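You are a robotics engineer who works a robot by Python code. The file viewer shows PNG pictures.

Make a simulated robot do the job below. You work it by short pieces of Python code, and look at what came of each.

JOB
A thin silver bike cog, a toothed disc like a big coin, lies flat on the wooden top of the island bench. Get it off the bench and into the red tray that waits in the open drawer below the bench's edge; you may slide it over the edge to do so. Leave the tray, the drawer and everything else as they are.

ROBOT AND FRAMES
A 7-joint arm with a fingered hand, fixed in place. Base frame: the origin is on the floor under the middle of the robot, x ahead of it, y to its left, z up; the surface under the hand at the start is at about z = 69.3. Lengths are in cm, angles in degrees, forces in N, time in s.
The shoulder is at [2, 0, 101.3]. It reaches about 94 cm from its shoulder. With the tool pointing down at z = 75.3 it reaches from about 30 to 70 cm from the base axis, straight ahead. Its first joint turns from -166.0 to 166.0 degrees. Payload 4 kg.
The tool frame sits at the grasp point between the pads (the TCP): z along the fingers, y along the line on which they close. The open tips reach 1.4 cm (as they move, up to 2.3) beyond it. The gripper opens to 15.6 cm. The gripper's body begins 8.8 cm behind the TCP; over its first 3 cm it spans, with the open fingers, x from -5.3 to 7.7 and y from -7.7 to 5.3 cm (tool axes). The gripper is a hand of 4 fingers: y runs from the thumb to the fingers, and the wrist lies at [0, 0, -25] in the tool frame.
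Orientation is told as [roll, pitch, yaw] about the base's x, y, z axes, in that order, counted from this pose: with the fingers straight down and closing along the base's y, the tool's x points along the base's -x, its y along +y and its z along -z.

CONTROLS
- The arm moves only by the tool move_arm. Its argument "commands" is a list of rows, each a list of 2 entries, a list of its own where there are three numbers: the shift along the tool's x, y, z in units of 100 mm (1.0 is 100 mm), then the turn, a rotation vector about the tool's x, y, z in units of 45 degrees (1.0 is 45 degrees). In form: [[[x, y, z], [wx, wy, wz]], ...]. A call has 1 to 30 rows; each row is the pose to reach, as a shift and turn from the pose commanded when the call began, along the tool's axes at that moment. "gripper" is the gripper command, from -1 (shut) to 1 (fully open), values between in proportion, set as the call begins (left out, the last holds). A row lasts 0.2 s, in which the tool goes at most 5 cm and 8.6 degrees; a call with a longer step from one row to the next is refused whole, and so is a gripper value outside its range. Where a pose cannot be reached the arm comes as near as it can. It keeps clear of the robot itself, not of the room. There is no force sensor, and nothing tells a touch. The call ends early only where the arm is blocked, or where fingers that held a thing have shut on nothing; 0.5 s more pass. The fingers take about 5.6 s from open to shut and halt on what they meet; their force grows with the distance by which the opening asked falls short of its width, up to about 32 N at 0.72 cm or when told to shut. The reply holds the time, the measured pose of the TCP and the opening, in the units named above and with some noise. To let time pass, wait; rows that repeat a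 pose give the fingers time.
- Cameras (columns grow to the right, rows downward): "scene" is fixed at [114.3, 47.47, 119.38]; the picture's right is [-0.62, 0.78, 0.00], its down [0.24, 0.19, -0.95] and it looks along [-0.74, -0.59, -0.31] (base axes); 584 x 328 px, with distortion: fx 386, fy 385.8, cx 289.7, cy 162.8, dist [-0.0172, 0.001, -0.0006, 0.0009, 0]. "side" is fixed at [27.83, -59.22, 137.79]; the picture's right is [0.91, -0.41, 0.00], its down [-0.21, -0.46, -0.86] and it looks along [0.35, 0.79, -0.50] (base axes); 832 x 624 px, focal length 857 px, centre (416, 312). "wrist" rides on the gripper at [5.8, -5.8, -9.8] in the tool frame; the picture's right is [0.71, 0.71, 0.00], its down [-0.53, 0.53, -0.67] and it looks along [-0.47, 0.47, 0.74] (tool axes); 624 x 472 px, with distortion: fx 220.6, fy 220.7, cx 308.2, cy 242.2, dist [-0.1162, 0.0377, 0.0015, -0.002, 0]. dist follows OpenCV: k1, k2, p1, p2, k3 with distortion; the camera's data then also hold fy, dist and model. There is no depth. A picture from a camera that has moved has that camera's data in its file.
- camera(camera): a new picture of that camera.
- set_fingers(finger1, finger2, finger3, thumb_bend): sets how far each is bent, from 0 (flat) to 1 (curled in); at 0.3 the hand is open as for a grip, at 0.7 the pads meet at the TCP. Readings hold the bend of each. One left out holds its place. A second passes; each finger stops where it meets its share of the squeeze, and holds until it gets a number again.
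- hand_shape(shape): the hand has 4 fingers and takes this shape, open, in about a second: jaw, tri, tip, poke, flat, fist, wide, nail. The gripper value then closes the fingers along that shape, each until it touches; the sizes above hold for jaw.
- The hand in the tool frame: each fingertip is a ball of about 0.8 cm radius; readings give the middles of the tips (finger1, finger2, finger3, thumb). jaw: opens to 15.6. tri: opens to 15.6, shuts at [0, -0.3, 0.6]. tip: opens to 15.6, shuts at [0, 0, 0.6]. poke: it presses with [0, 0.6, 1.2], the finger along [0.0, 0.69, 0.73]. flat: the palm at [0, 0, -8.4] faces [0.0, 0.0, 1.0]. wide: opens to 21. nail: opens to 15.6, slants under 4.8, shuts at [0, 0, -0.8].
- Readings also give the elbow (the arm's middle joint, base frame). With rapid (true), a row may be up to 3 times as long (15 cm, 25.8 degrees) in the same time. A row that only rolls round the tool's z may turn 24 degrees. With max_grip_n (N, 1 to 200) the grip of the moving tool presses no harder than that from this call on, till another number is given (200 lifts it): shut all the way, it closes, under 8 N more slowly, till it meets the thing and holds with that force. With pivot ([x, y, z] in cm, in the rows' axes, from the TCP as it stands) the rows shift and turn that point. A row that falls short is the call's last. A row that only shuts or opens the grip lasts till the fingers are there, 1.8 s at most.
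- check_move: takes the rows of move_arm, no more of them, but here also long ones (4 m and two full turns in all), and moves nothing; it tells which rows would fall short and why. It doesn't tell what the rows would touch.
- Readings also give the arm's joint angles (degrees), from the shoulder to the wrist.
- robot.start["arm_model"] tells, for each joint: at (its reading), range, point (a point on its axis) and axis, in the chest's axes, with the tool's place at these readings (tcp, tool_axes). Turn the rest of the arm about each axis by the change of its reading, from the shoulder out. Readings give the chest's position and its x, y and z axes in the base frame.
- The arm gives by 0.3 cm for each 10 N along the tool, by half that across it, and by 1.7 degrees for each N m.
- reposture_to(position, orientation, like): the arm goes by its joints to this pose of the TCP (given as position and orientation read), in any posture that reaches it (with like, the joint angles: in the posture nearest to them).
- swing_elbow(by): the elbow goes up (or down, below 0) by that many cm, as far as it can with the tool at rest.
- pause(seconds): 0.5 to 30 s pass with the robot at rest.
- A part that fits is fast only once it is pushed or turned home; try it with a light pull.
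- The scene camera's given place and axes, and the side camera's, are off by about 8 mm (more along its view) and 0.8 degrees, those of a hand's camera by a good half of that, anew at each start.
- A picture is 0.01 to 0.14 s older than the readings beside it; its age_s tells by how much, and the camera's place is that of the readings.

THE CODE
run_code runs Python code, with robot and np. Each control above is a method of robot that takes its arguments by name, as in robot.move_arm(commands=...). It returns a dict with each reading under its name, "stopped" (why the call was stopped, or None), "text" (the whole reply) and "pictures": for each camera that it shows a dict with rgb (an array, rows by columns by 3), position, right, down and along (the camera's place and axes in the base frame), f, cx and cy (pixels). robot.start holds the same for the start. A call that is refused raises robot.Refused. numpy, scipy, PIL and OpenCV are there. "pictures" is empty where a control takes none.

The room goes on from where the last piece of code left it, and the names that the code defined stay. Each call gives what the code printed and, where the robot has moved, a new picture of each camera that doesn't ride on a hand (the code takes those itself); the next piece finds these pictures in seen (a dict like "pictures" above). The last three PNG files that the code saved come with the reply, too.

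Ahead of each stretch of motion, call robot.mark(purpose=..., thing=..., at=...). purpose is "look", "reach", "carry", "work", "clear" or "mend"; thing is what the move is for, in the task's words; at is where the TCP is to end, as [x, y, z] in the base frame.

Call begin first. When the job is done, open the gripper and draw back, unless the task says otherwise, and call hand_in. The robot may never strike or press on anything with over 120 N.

Request:
begin()

```text
The code runs in /workdir/runs/start0.
clock: 0.0
position: [47.63, 8.47, 112.81]
orientation: [0.0, -0.2, 0.0]
width: 15.59
shape: jaw
bend: [0.3, 0.3, 0.3, 0.3]
fingertips: [[8.56, -0.05, 0.6], [-0.04, 8.55, 0.59], [-8.62, 0.05, 0.6], [-0.06, -8.61, 0.66]]
joint angles: [-135.3, -32.4, -94.2, 75.9, 147.1, -99.6, 124.2]
elbow: [17.07, -9.73, 128.58]
chest position: [-0.01, 0.11, 101.37]
chest axes: [[1.0, 0.0004, 0.0], [-0.0004, 1.0, 0.0], [0.0, 0.0, 1.0]]
at 0 s; pictures: scene, side
```

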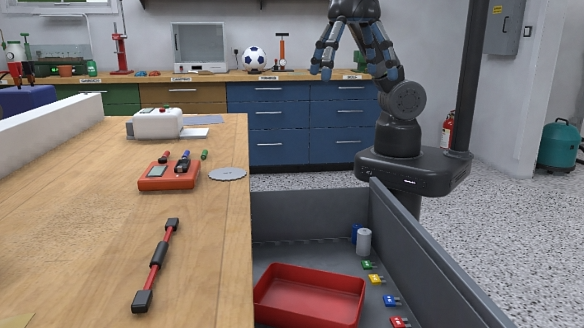

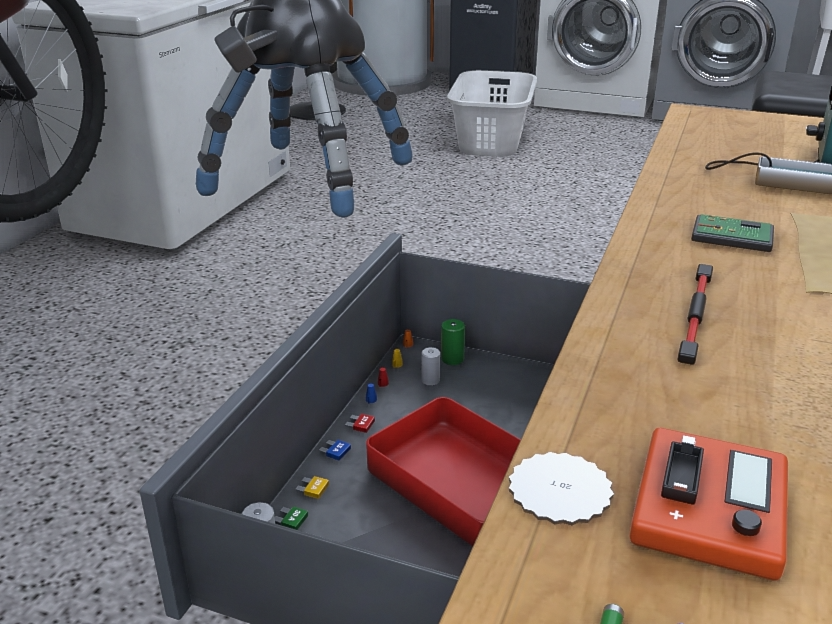

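```python
from PIL import Image
import cv2
print(robot.start.keys())
print(robot.start['arm_model'])
P=robot.start['pictures']
for k,v in P.items():
    print(k,{a:b for a,b in v.items() if a!='rgb'})
w=robot.camera(camera='wrist')
print(w['text'])
W0=w['pictures']['wrist']
print({a:b for a,b in W0.items() if a!='rgb'})
Image.fromarray(W0['rgb']).resize((1248,944),Image.LANCZOS).save('w0.png')
Image.fromarray(P['scene']['rgb']).resize((1752,984),Image.LANCZOS).save('sc0.png')
Image.fromarray(P['side']['rgb']).resize((1664,1248),Image.LANCZOS).save('si0.png')
```

```text
dict_keys(['stopped', 'text', 'clock', 'position', 'orientation', 'width', 'shape', 'bend', 'fingertips', 'joint angles', 'elbow', 'chest position', 'chest axes', 'pictures', 'arm_model'])
{'at': [-135.25, -32.42, -94.15, 75.94, 147.15, -99.57, 124.18], 'range': [[-164.0, 164.0], [-84.0, 118.0], [-147.0, 147.0], [2.0, 147.0], [-164.0, 164.0], [-115.0, 55.0], [-172.0, 172.0]], 'point': [[2.0, 0.0, -16.47], [2.0, 0.0, 0.0], [5.72, -3.69, 8.25], [17.18, -9.81, 27.35], [27.39, -5.32, 32.39], [47.6, 8.39, 36.54], [47.61, 8.4, 29.54]], 'axis': [[0.0, 0.0, -1.0], [-0.704, -0.7102, 0.0], [0.3807, -0.3774, 0.8442], [-0.547, 0.6441, 0.5347], [0.8157, 0.5537, 0.1675], [0.5616, -0.8274, 0.0001], [0.0012, 0.0006, -1.0]], 'slides': [False, False, False, False, False, False, False], 'tcp': [47.63, 8.41, 11.5], 'tool_axes': [[-1.0, 0.0003, -0.0012], [0.0003, 1.0, 0.0006], [0.0012, 0.0006, -1.0]]}
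scene {'position': array([114.3 ,  47.47, 119.38]), 'right': array([-0.624 ,  0.7814,  0.    ]), 'down': array([ 0.2402,  0.1918, -0.9516]), 'along': array([-0.7436, -0.5938, -0.3074]), 'f': 386.0, 'cx': 289.7, 'cy': 162.8, 'fy': 385.8, 'dist': array([-0.0172,  0.001 , -0.0006,  0.0009,  0.    ]), 'model': 'radial', 'age_s': 0.042}
wrist {'position': array([ 41.98,   2.6 , 122.58]), 'right': array([-0.707 ,  0.7073, -0.0009]), 'down': array([0.525 , 0.5256, 0.6695]), 'along': array([ 0.4739,  0.4729, -0.7429]), 'f': 220.6, 'cx': 308.2, 'cy': 242.2, 'fy': 220.7, 'dist': array([-0.1162,  0.0377,  0.0015, -0.002 ,  0.    ]), 'model': 'radial', 'age_s': 0.018}
side {'position': array([ 27.83, -59.22, 137.79]), 'right': array([ 0.9128, -0.4084,  0.    ]), 'down': array([-0.2052, -0.4587, -0.8646]), 'along': array([ 0.3531,  0.7892, -0.5025]), 'f': 857.2, 'cx': 416.0, 'cy': 312.0, 'age_s': 0.018}
taken
{'position': array([ 41.98,   2.6 , 122.58]), 'right': array([-0.707 ,  0.7073, -0.0009]), 'down': array([0.525 , 0.5256, 0.6695]), 'along': array([ 0.4739,  0.4729, -0.7429]), 'f': 220.6, 'cx': 308.2, 'cy': 242.2, 'fy': 220.7, 'dist': array([-0.1162,  0.0377,  0.0015, -0.002 ,  0.    ]), 'model': 'radial', 'age_s': 0.018}
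at 0 s; pictures: w0.png, sc0.png, si0.png
```

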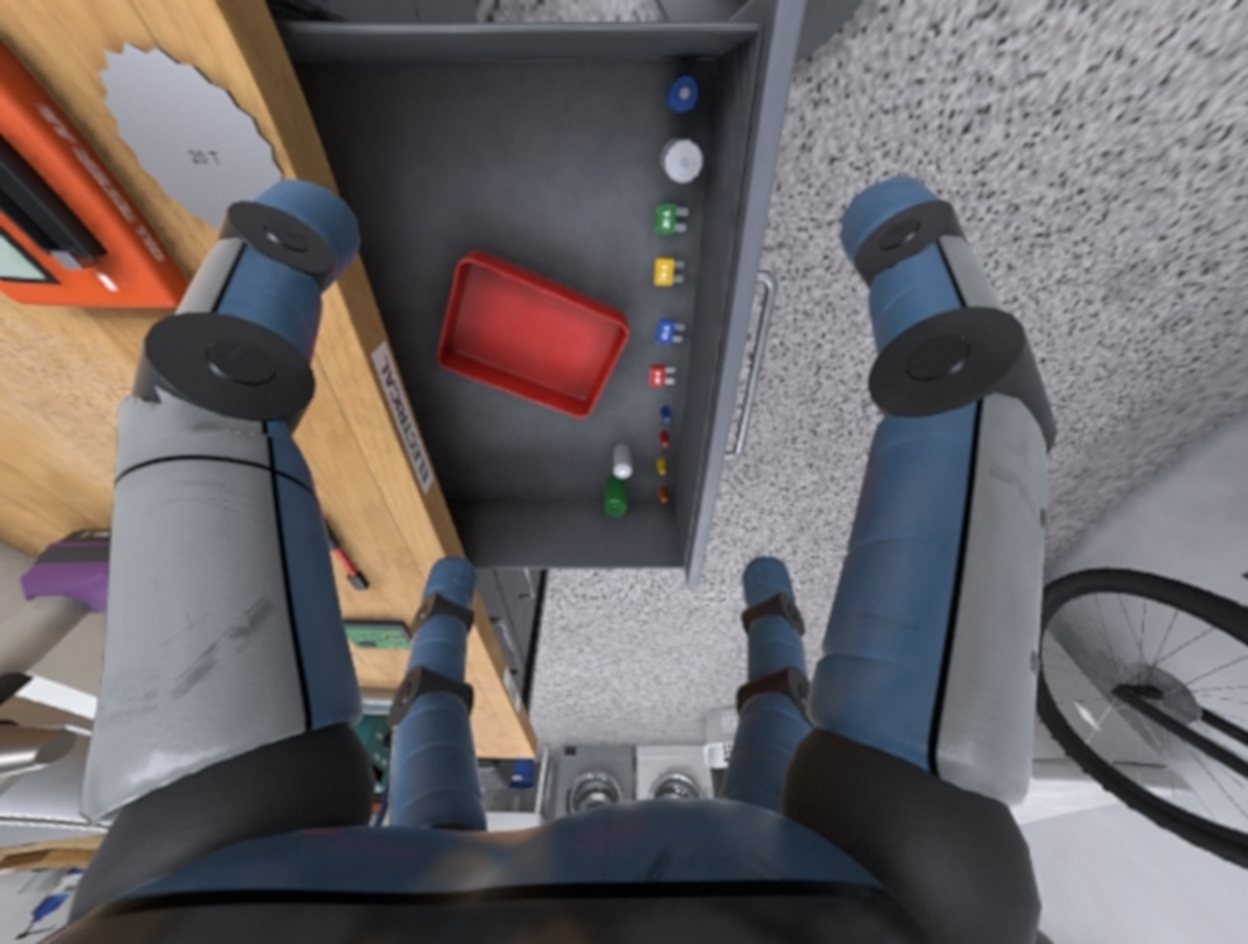

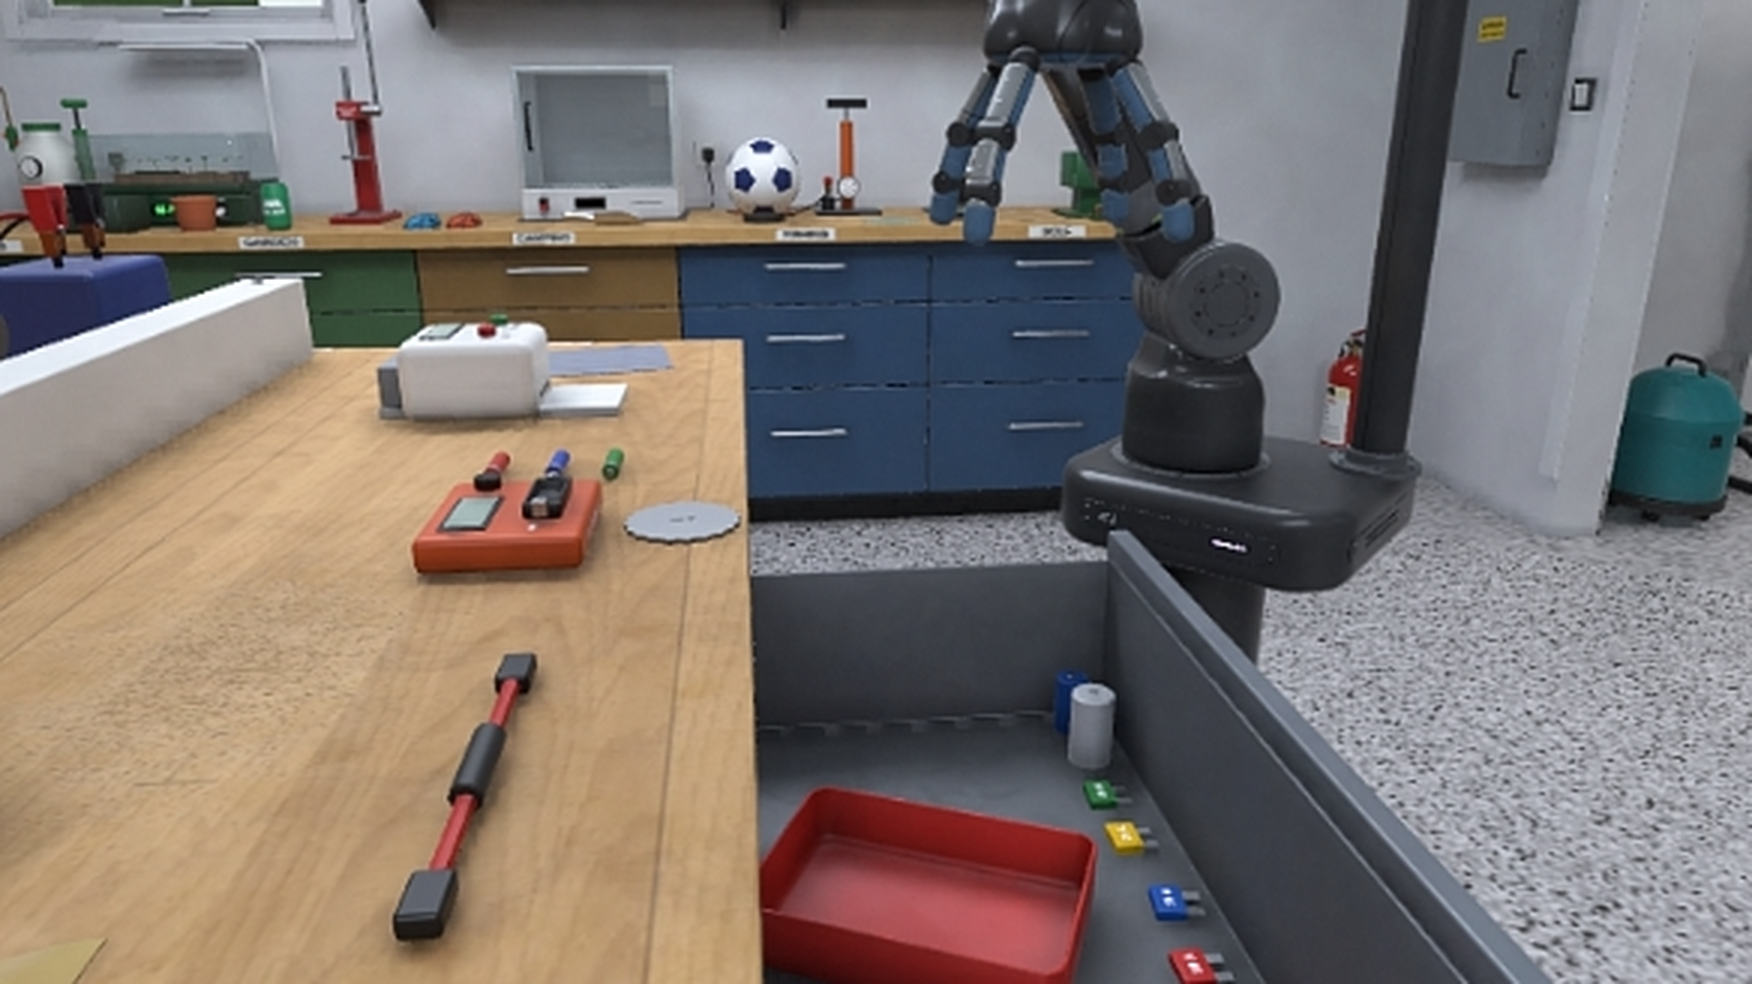

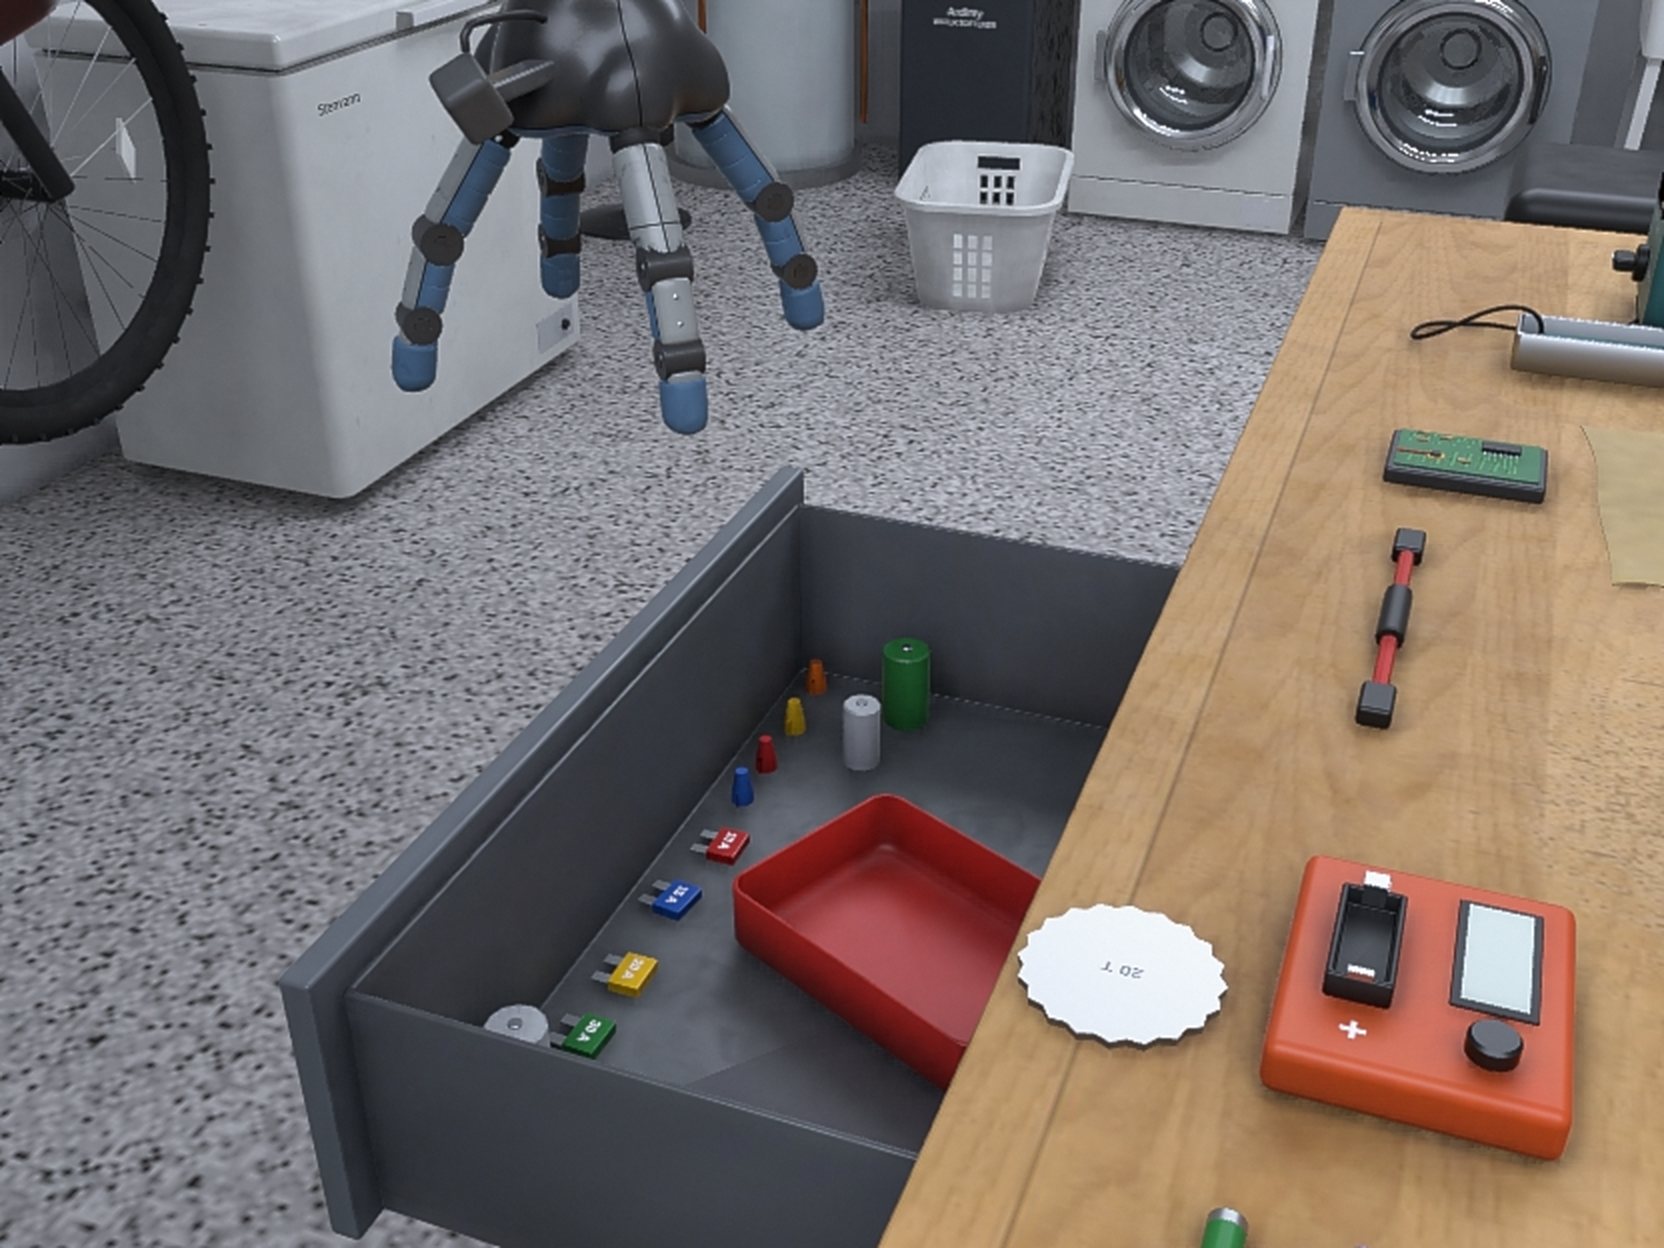

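```python
from scipy.spatial.transform import Rotation as Rot
from scipy.optimize import least_squares
def K(c): return np.array([[c['f'],0,c['cx']],[0,c.get('fy',c['f']),c['cy']],[0,0,1.]])
def D(c): return np.array(c.get('dist',np.zeros(5)),float)
def Rm(c):
    M=np.array([c['right'],c['down'],c['along']],float)
    u,s,vt=np.linalg.svd(M); return u@vt
def ray(c,uv):
    p=cv2.undistortPointsIter(np.array([[uv]],float),K(c),D(c),None,None,(3,100,1e-9))[0,0]
    d=Rm(c).T@np.array([p[0],p[1],1]); return np.array(c['position'],float),d/np.linalg.norm(d)
def proj(c,X):
    X=np.atleast_2d(np.array(X,float))
    Y=(Rm(c)@(X-c['position']).T).T
    return cv2.projectPoints(Y,np.zeros(3),np.zeros(3),K(c),D(c))[0][:,0]
def tri(obs):
    A=np.zeros((3,3));b=np.zeros(3);rs=[]
    for c,uv in obs:
        o,d=ray(c,uv);M=np.eye(3)-np.outer(d,d);A+=M;b+=M@o;rs.append((o,M))
    X=np.linalg.solve(A,b)
    return X,[round(float(np.linalg.norm(M@(X-o))),2) for o,M in rs]
def onz(c,uv,z):
    o,d=ray(c,uv);return o+d*(z-o[2])/d[2]
def crop(c,box,s,name):
    im=Image.fromarray(c['rgb']).crop(box); im.resize((im.width*s,im.height*s),Image.BICUBIC).save(name)
SC=P['scene'];SI=P['side']
np.set_printoptions(precision=2,suppress=True)
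print('cog',tri([(SC,(227.2,173.2)),(SI,(560.6,485.5)),(W0,(101.5,78.5))]))
print('cog',tri([(SC,(227.2,173.2)),(SI,(560.6,485.5))]))
print('green fuse',tri([(SC,(366,264)),(SI,(294,516)),(W0,(333,109))]))
print('yellow fuse',tri([(SC,(374.5,278)),(SI,(316,485)),(W0,(332,135.5))]))
print('blue fuse',tri([(SC,(389,300)),(SI,(338,448)),(W0,(332.5,165.5))]))
print('red fuse',tri([(SC,(397,321)),(SI,(364,421.5)),(W0,(328.5,188))]))
pos=np.array(robot.start['position'])
R0=np.diag([-1,1,-1.])
tips=np.array(robot.start['fingertips'])@R0.T+pos
print(proj(SC,tips)*3,proj(SI,tips)*2,proj(W0,tips)*2)
crop(SC,(190,150,270,200),14,'a.png');crop(SI,(480,420,680,560),7,'b.png');crop(W0,(20,0,340,240),5,'c.png')
```

```text
cog (array([ 60.46, -14.34,  90.54]), [0.89, 0.84, 0.59])
cog (array([ 59.81, -14.9 ,  90.5 ]), [0.73, 0.73])
green fuse (array([44.32, 12.73, 69.88]), [1.03, 0.89, 0.3])
yellow fuse (array([48.19, 16.74, 69.91]), [1.1, 0.98, 0.3])
blue fuse (array([52.92, 22.29, 69.78]), [1.09, 0.99, 0.31])
red fuse (array([57.78, 26.09, 69.89]), [1.12, 1.13, 0.33])
[[1102.9   221.95]
 [1163.78  239.46]
 [ 966.95  241.93]
 [ 932.24  224.53]] [[407.96 350.1 ]
 [552.92 261.2 ]
 [793.31 291.95]
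 [677.37 391.88]] [[893.84 241.37]
 [771.64 575.77]
 [468.05 576.61]
 [347.46 240.86]]
at 0 s; pictures: a.png, b.png, c.png
```

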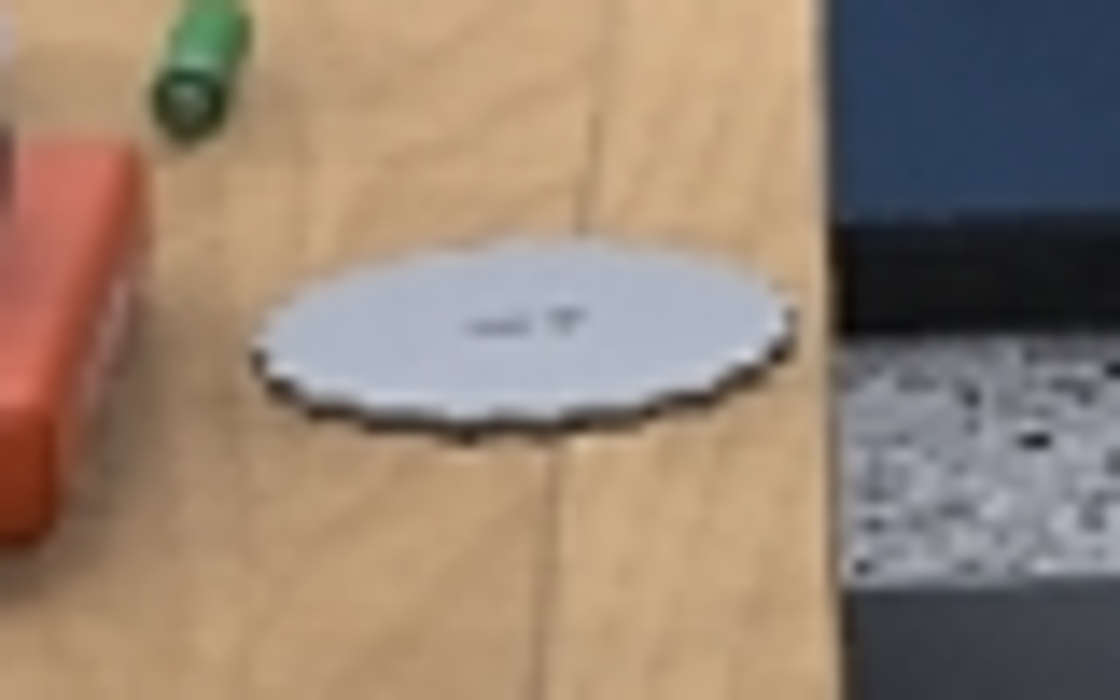

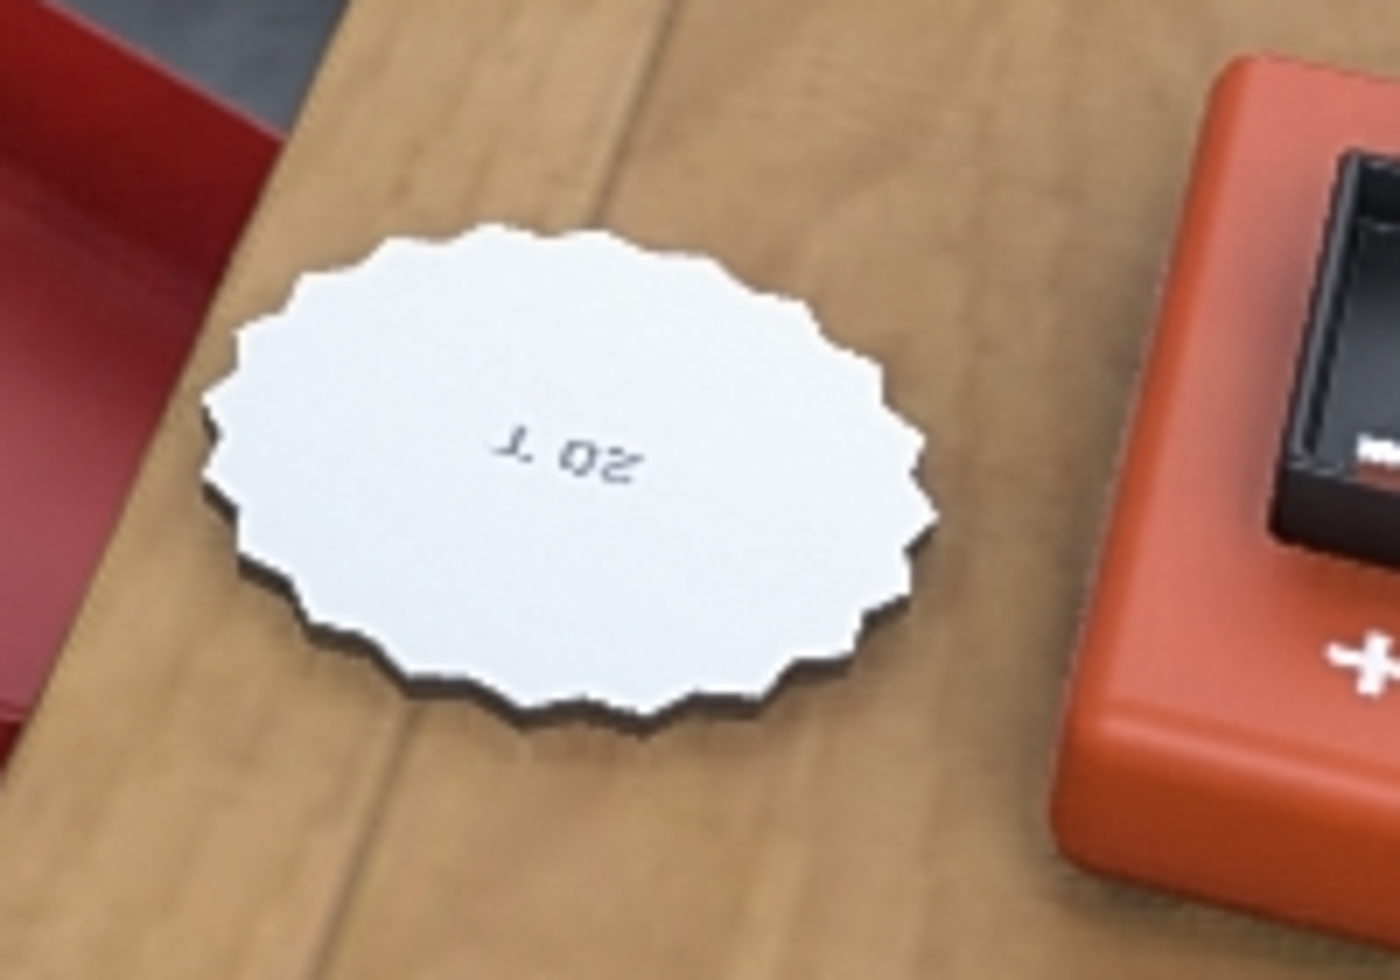

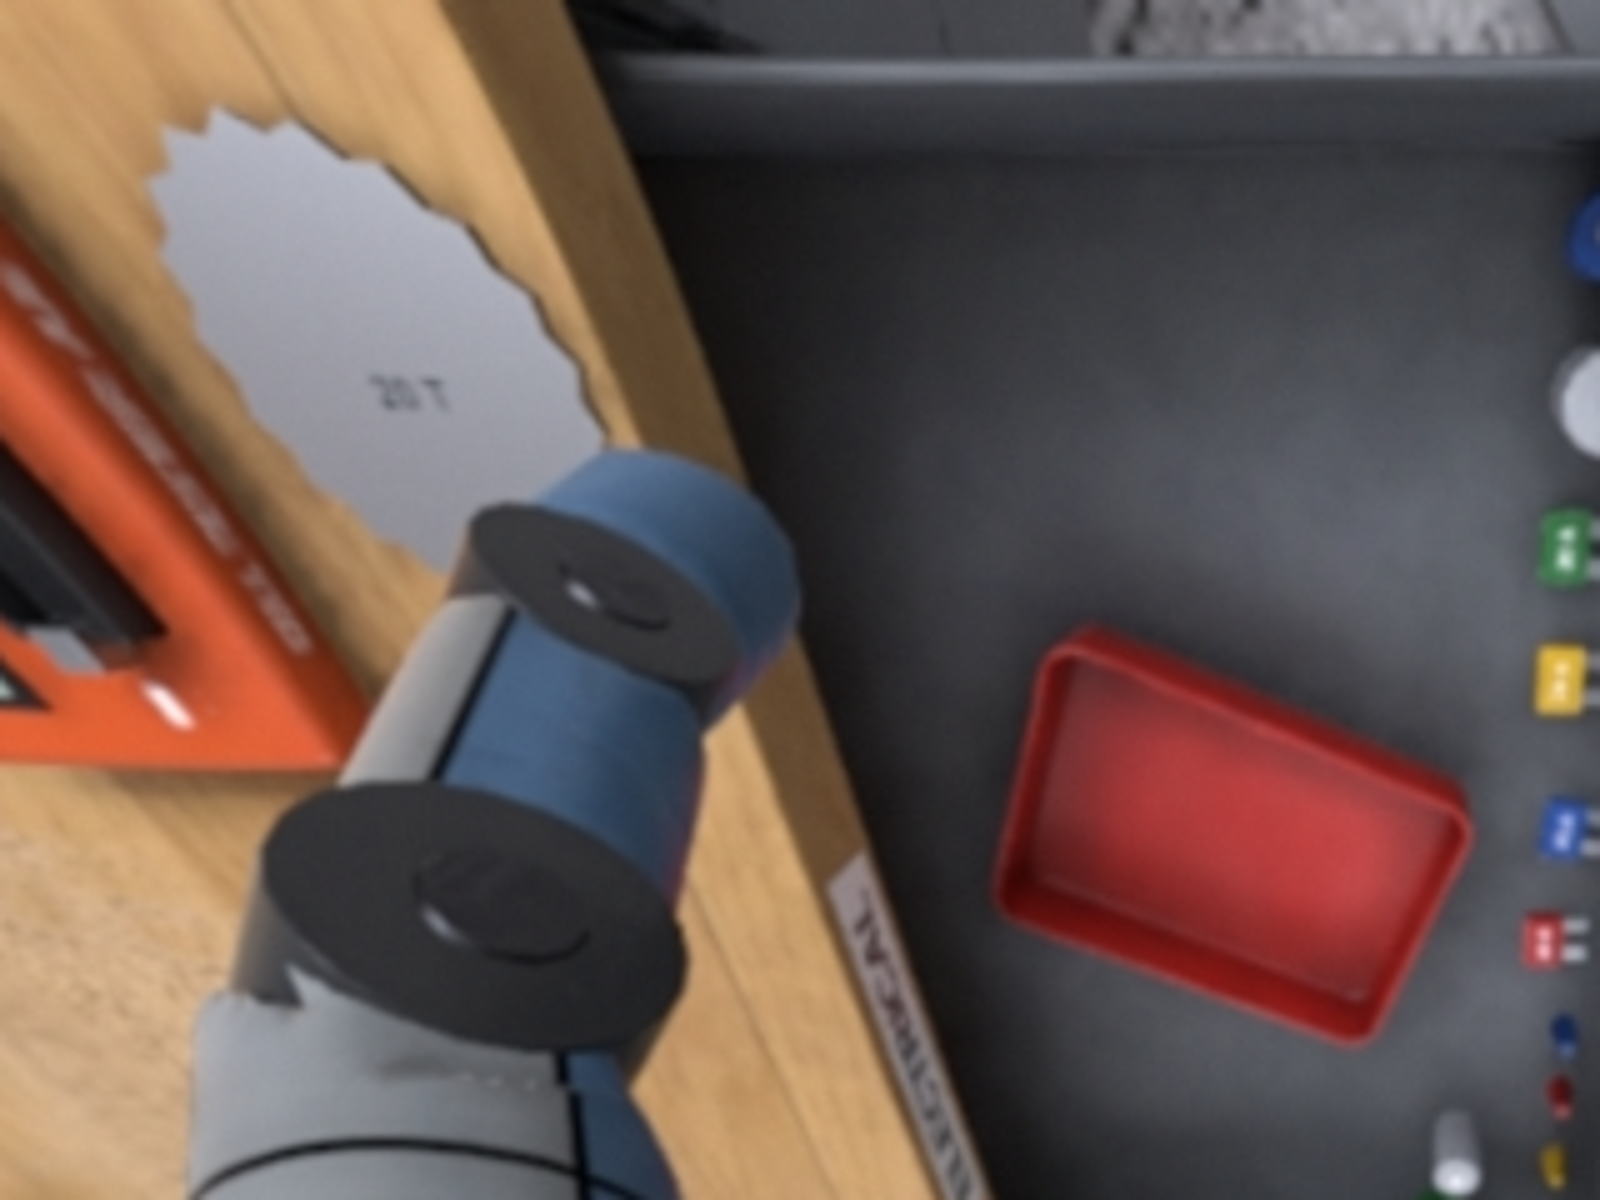

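```python
crop(SC,(300,20,420,100),12,'a.png');crop(SI,(180,100,430,240),6,'b.png');crop(SC,(240,160,440,328),7,'c.png')
```

```text
at 0 s; pictures: a.png, b.png, c.png
```

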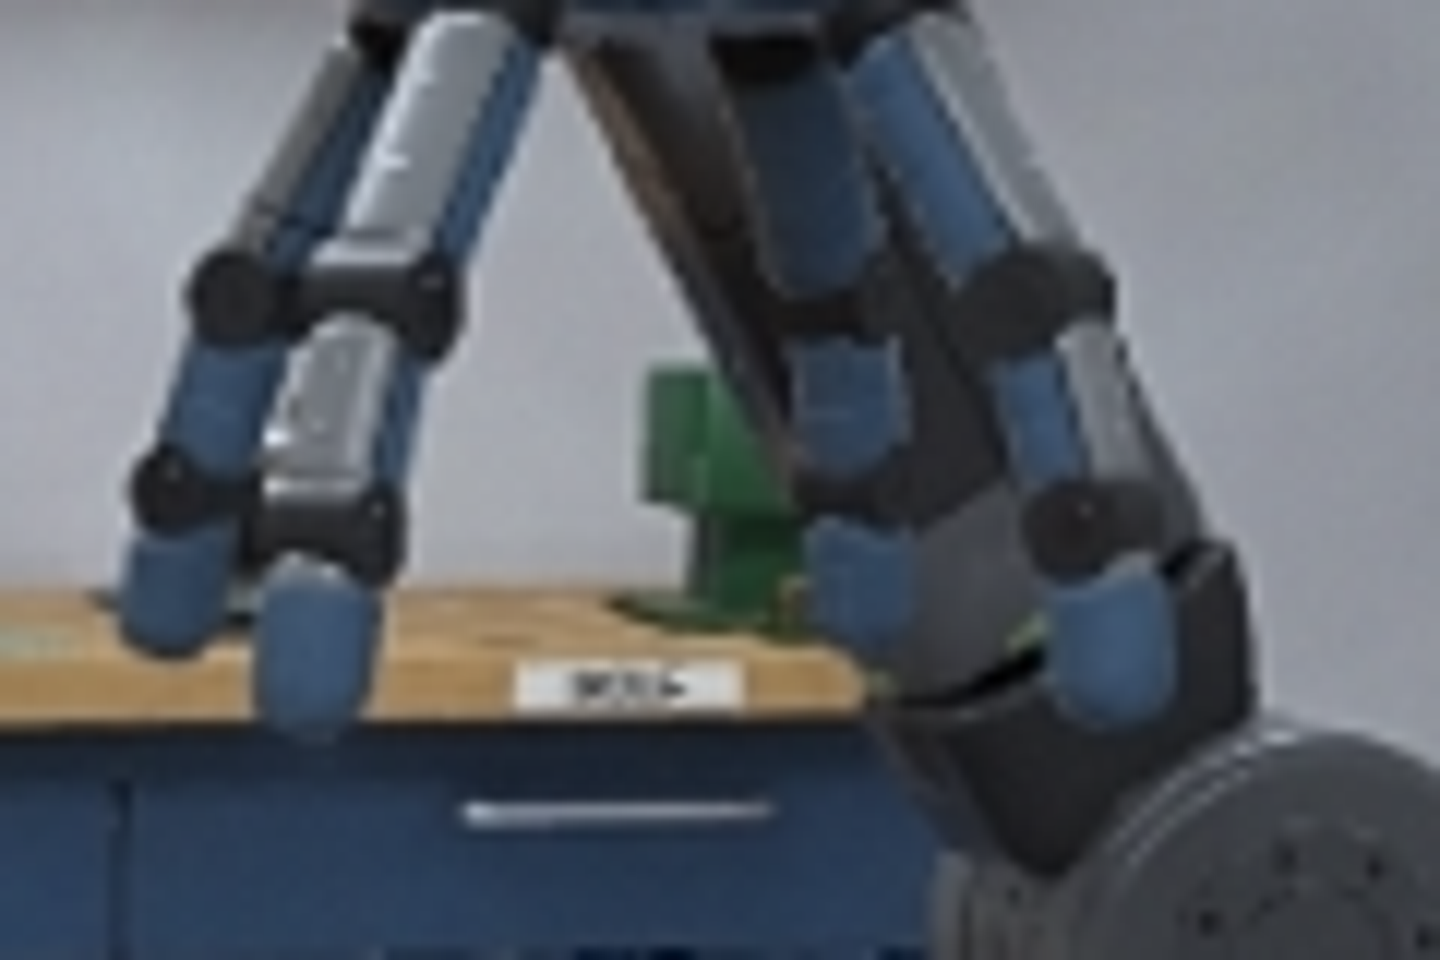

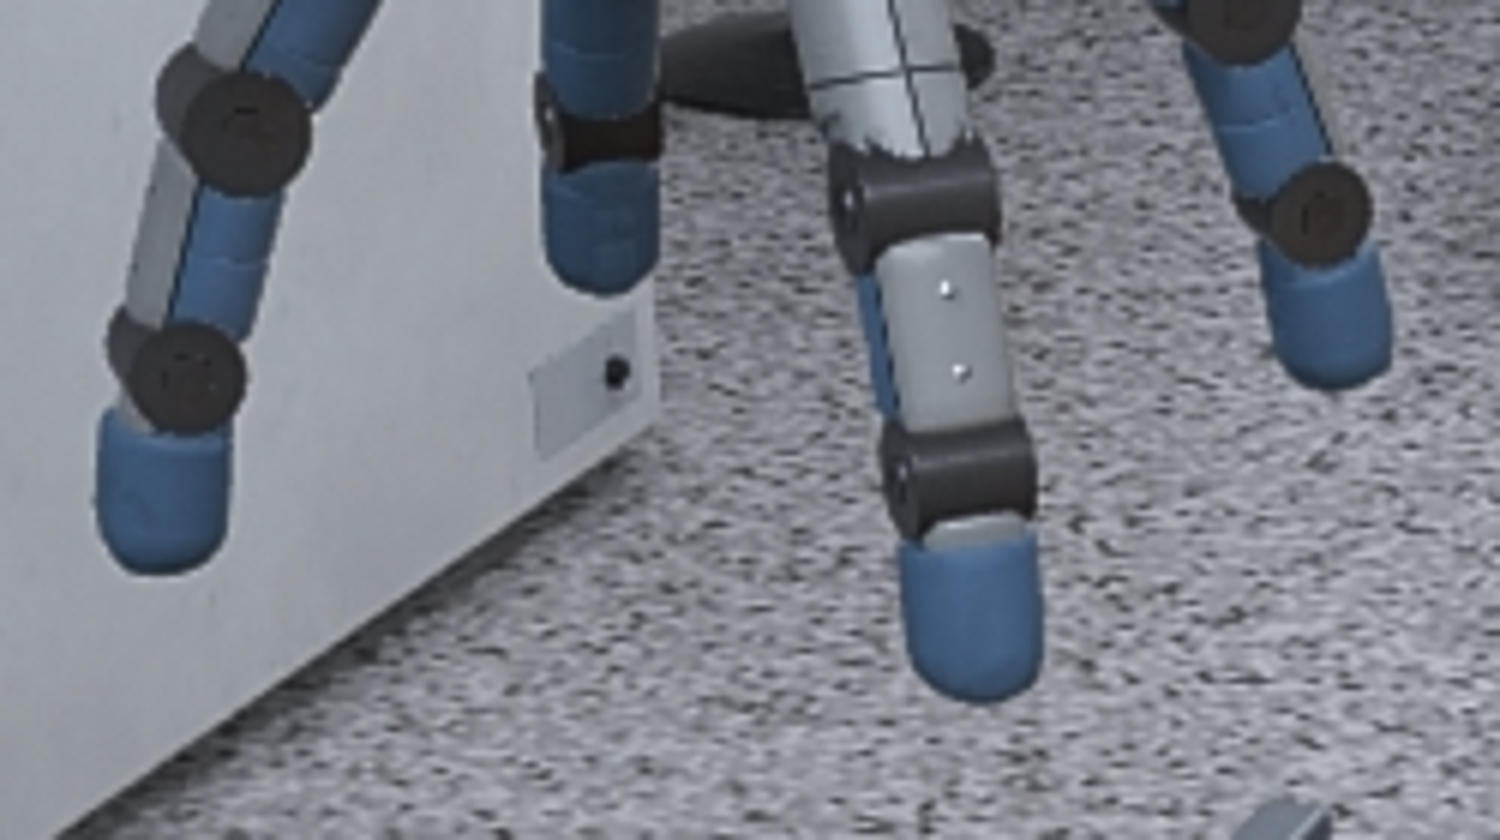

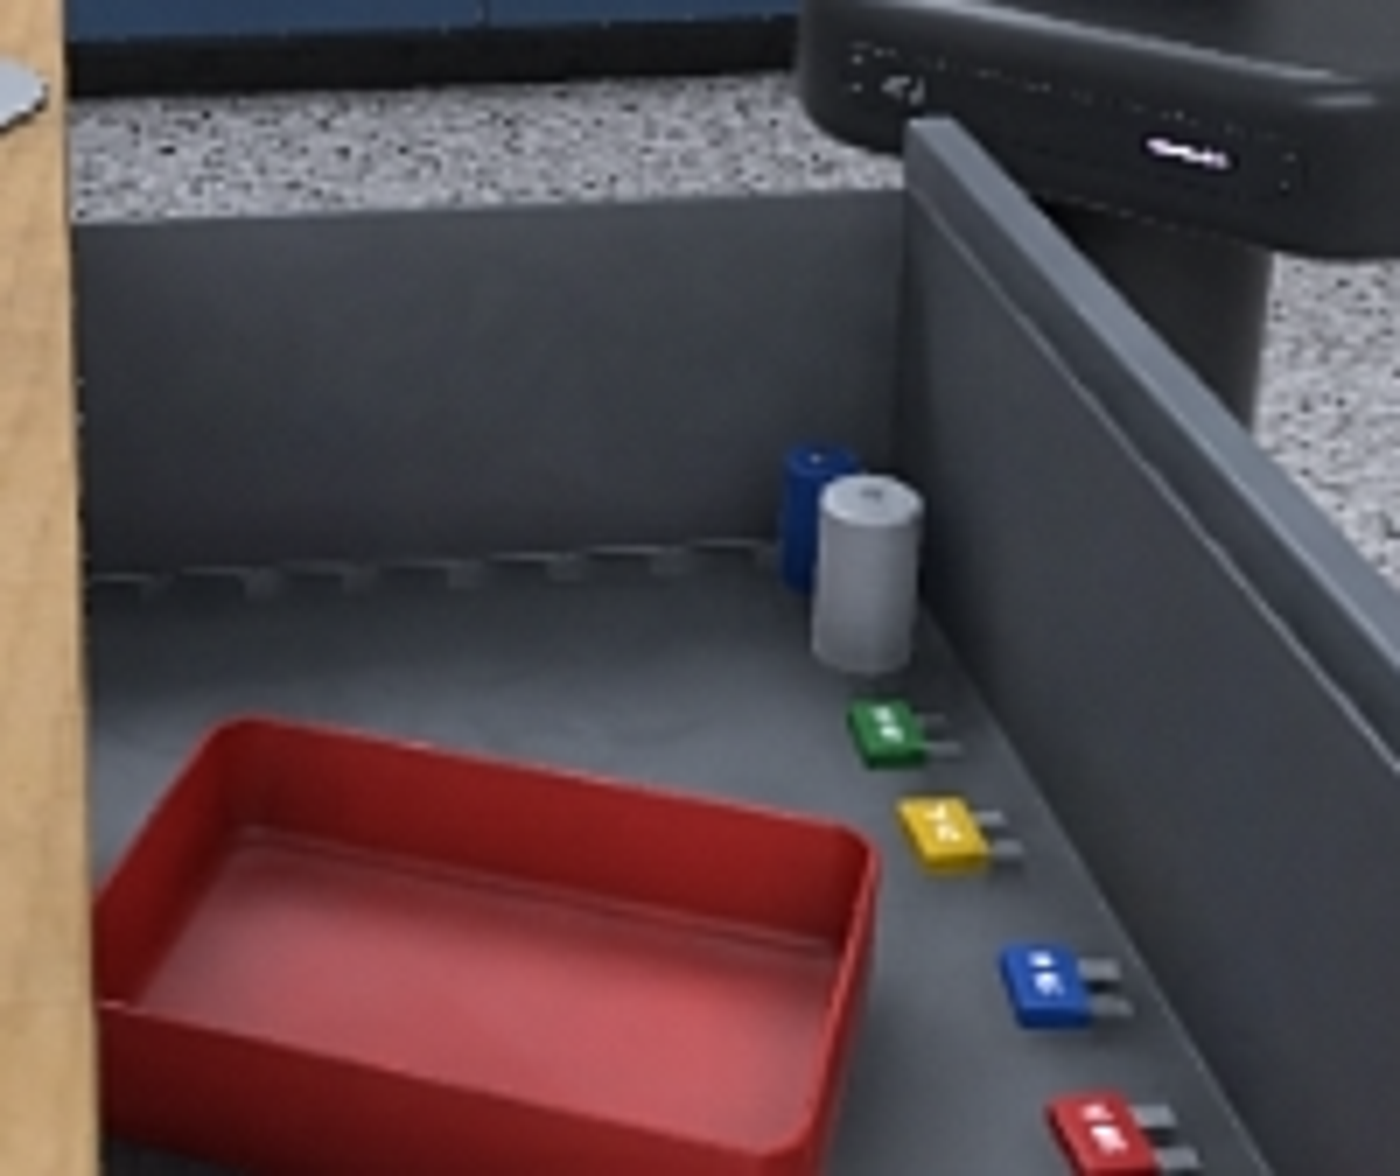

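```python
crop(SI,(230,300,550,550),5,'a.png');crop(W0,(200,0,420,310),5,'b.png');crop(SC,(110,140,260,328),7,'c.png')
```

```text
at 0 s; pictures: a.png, b.png, c.png
```

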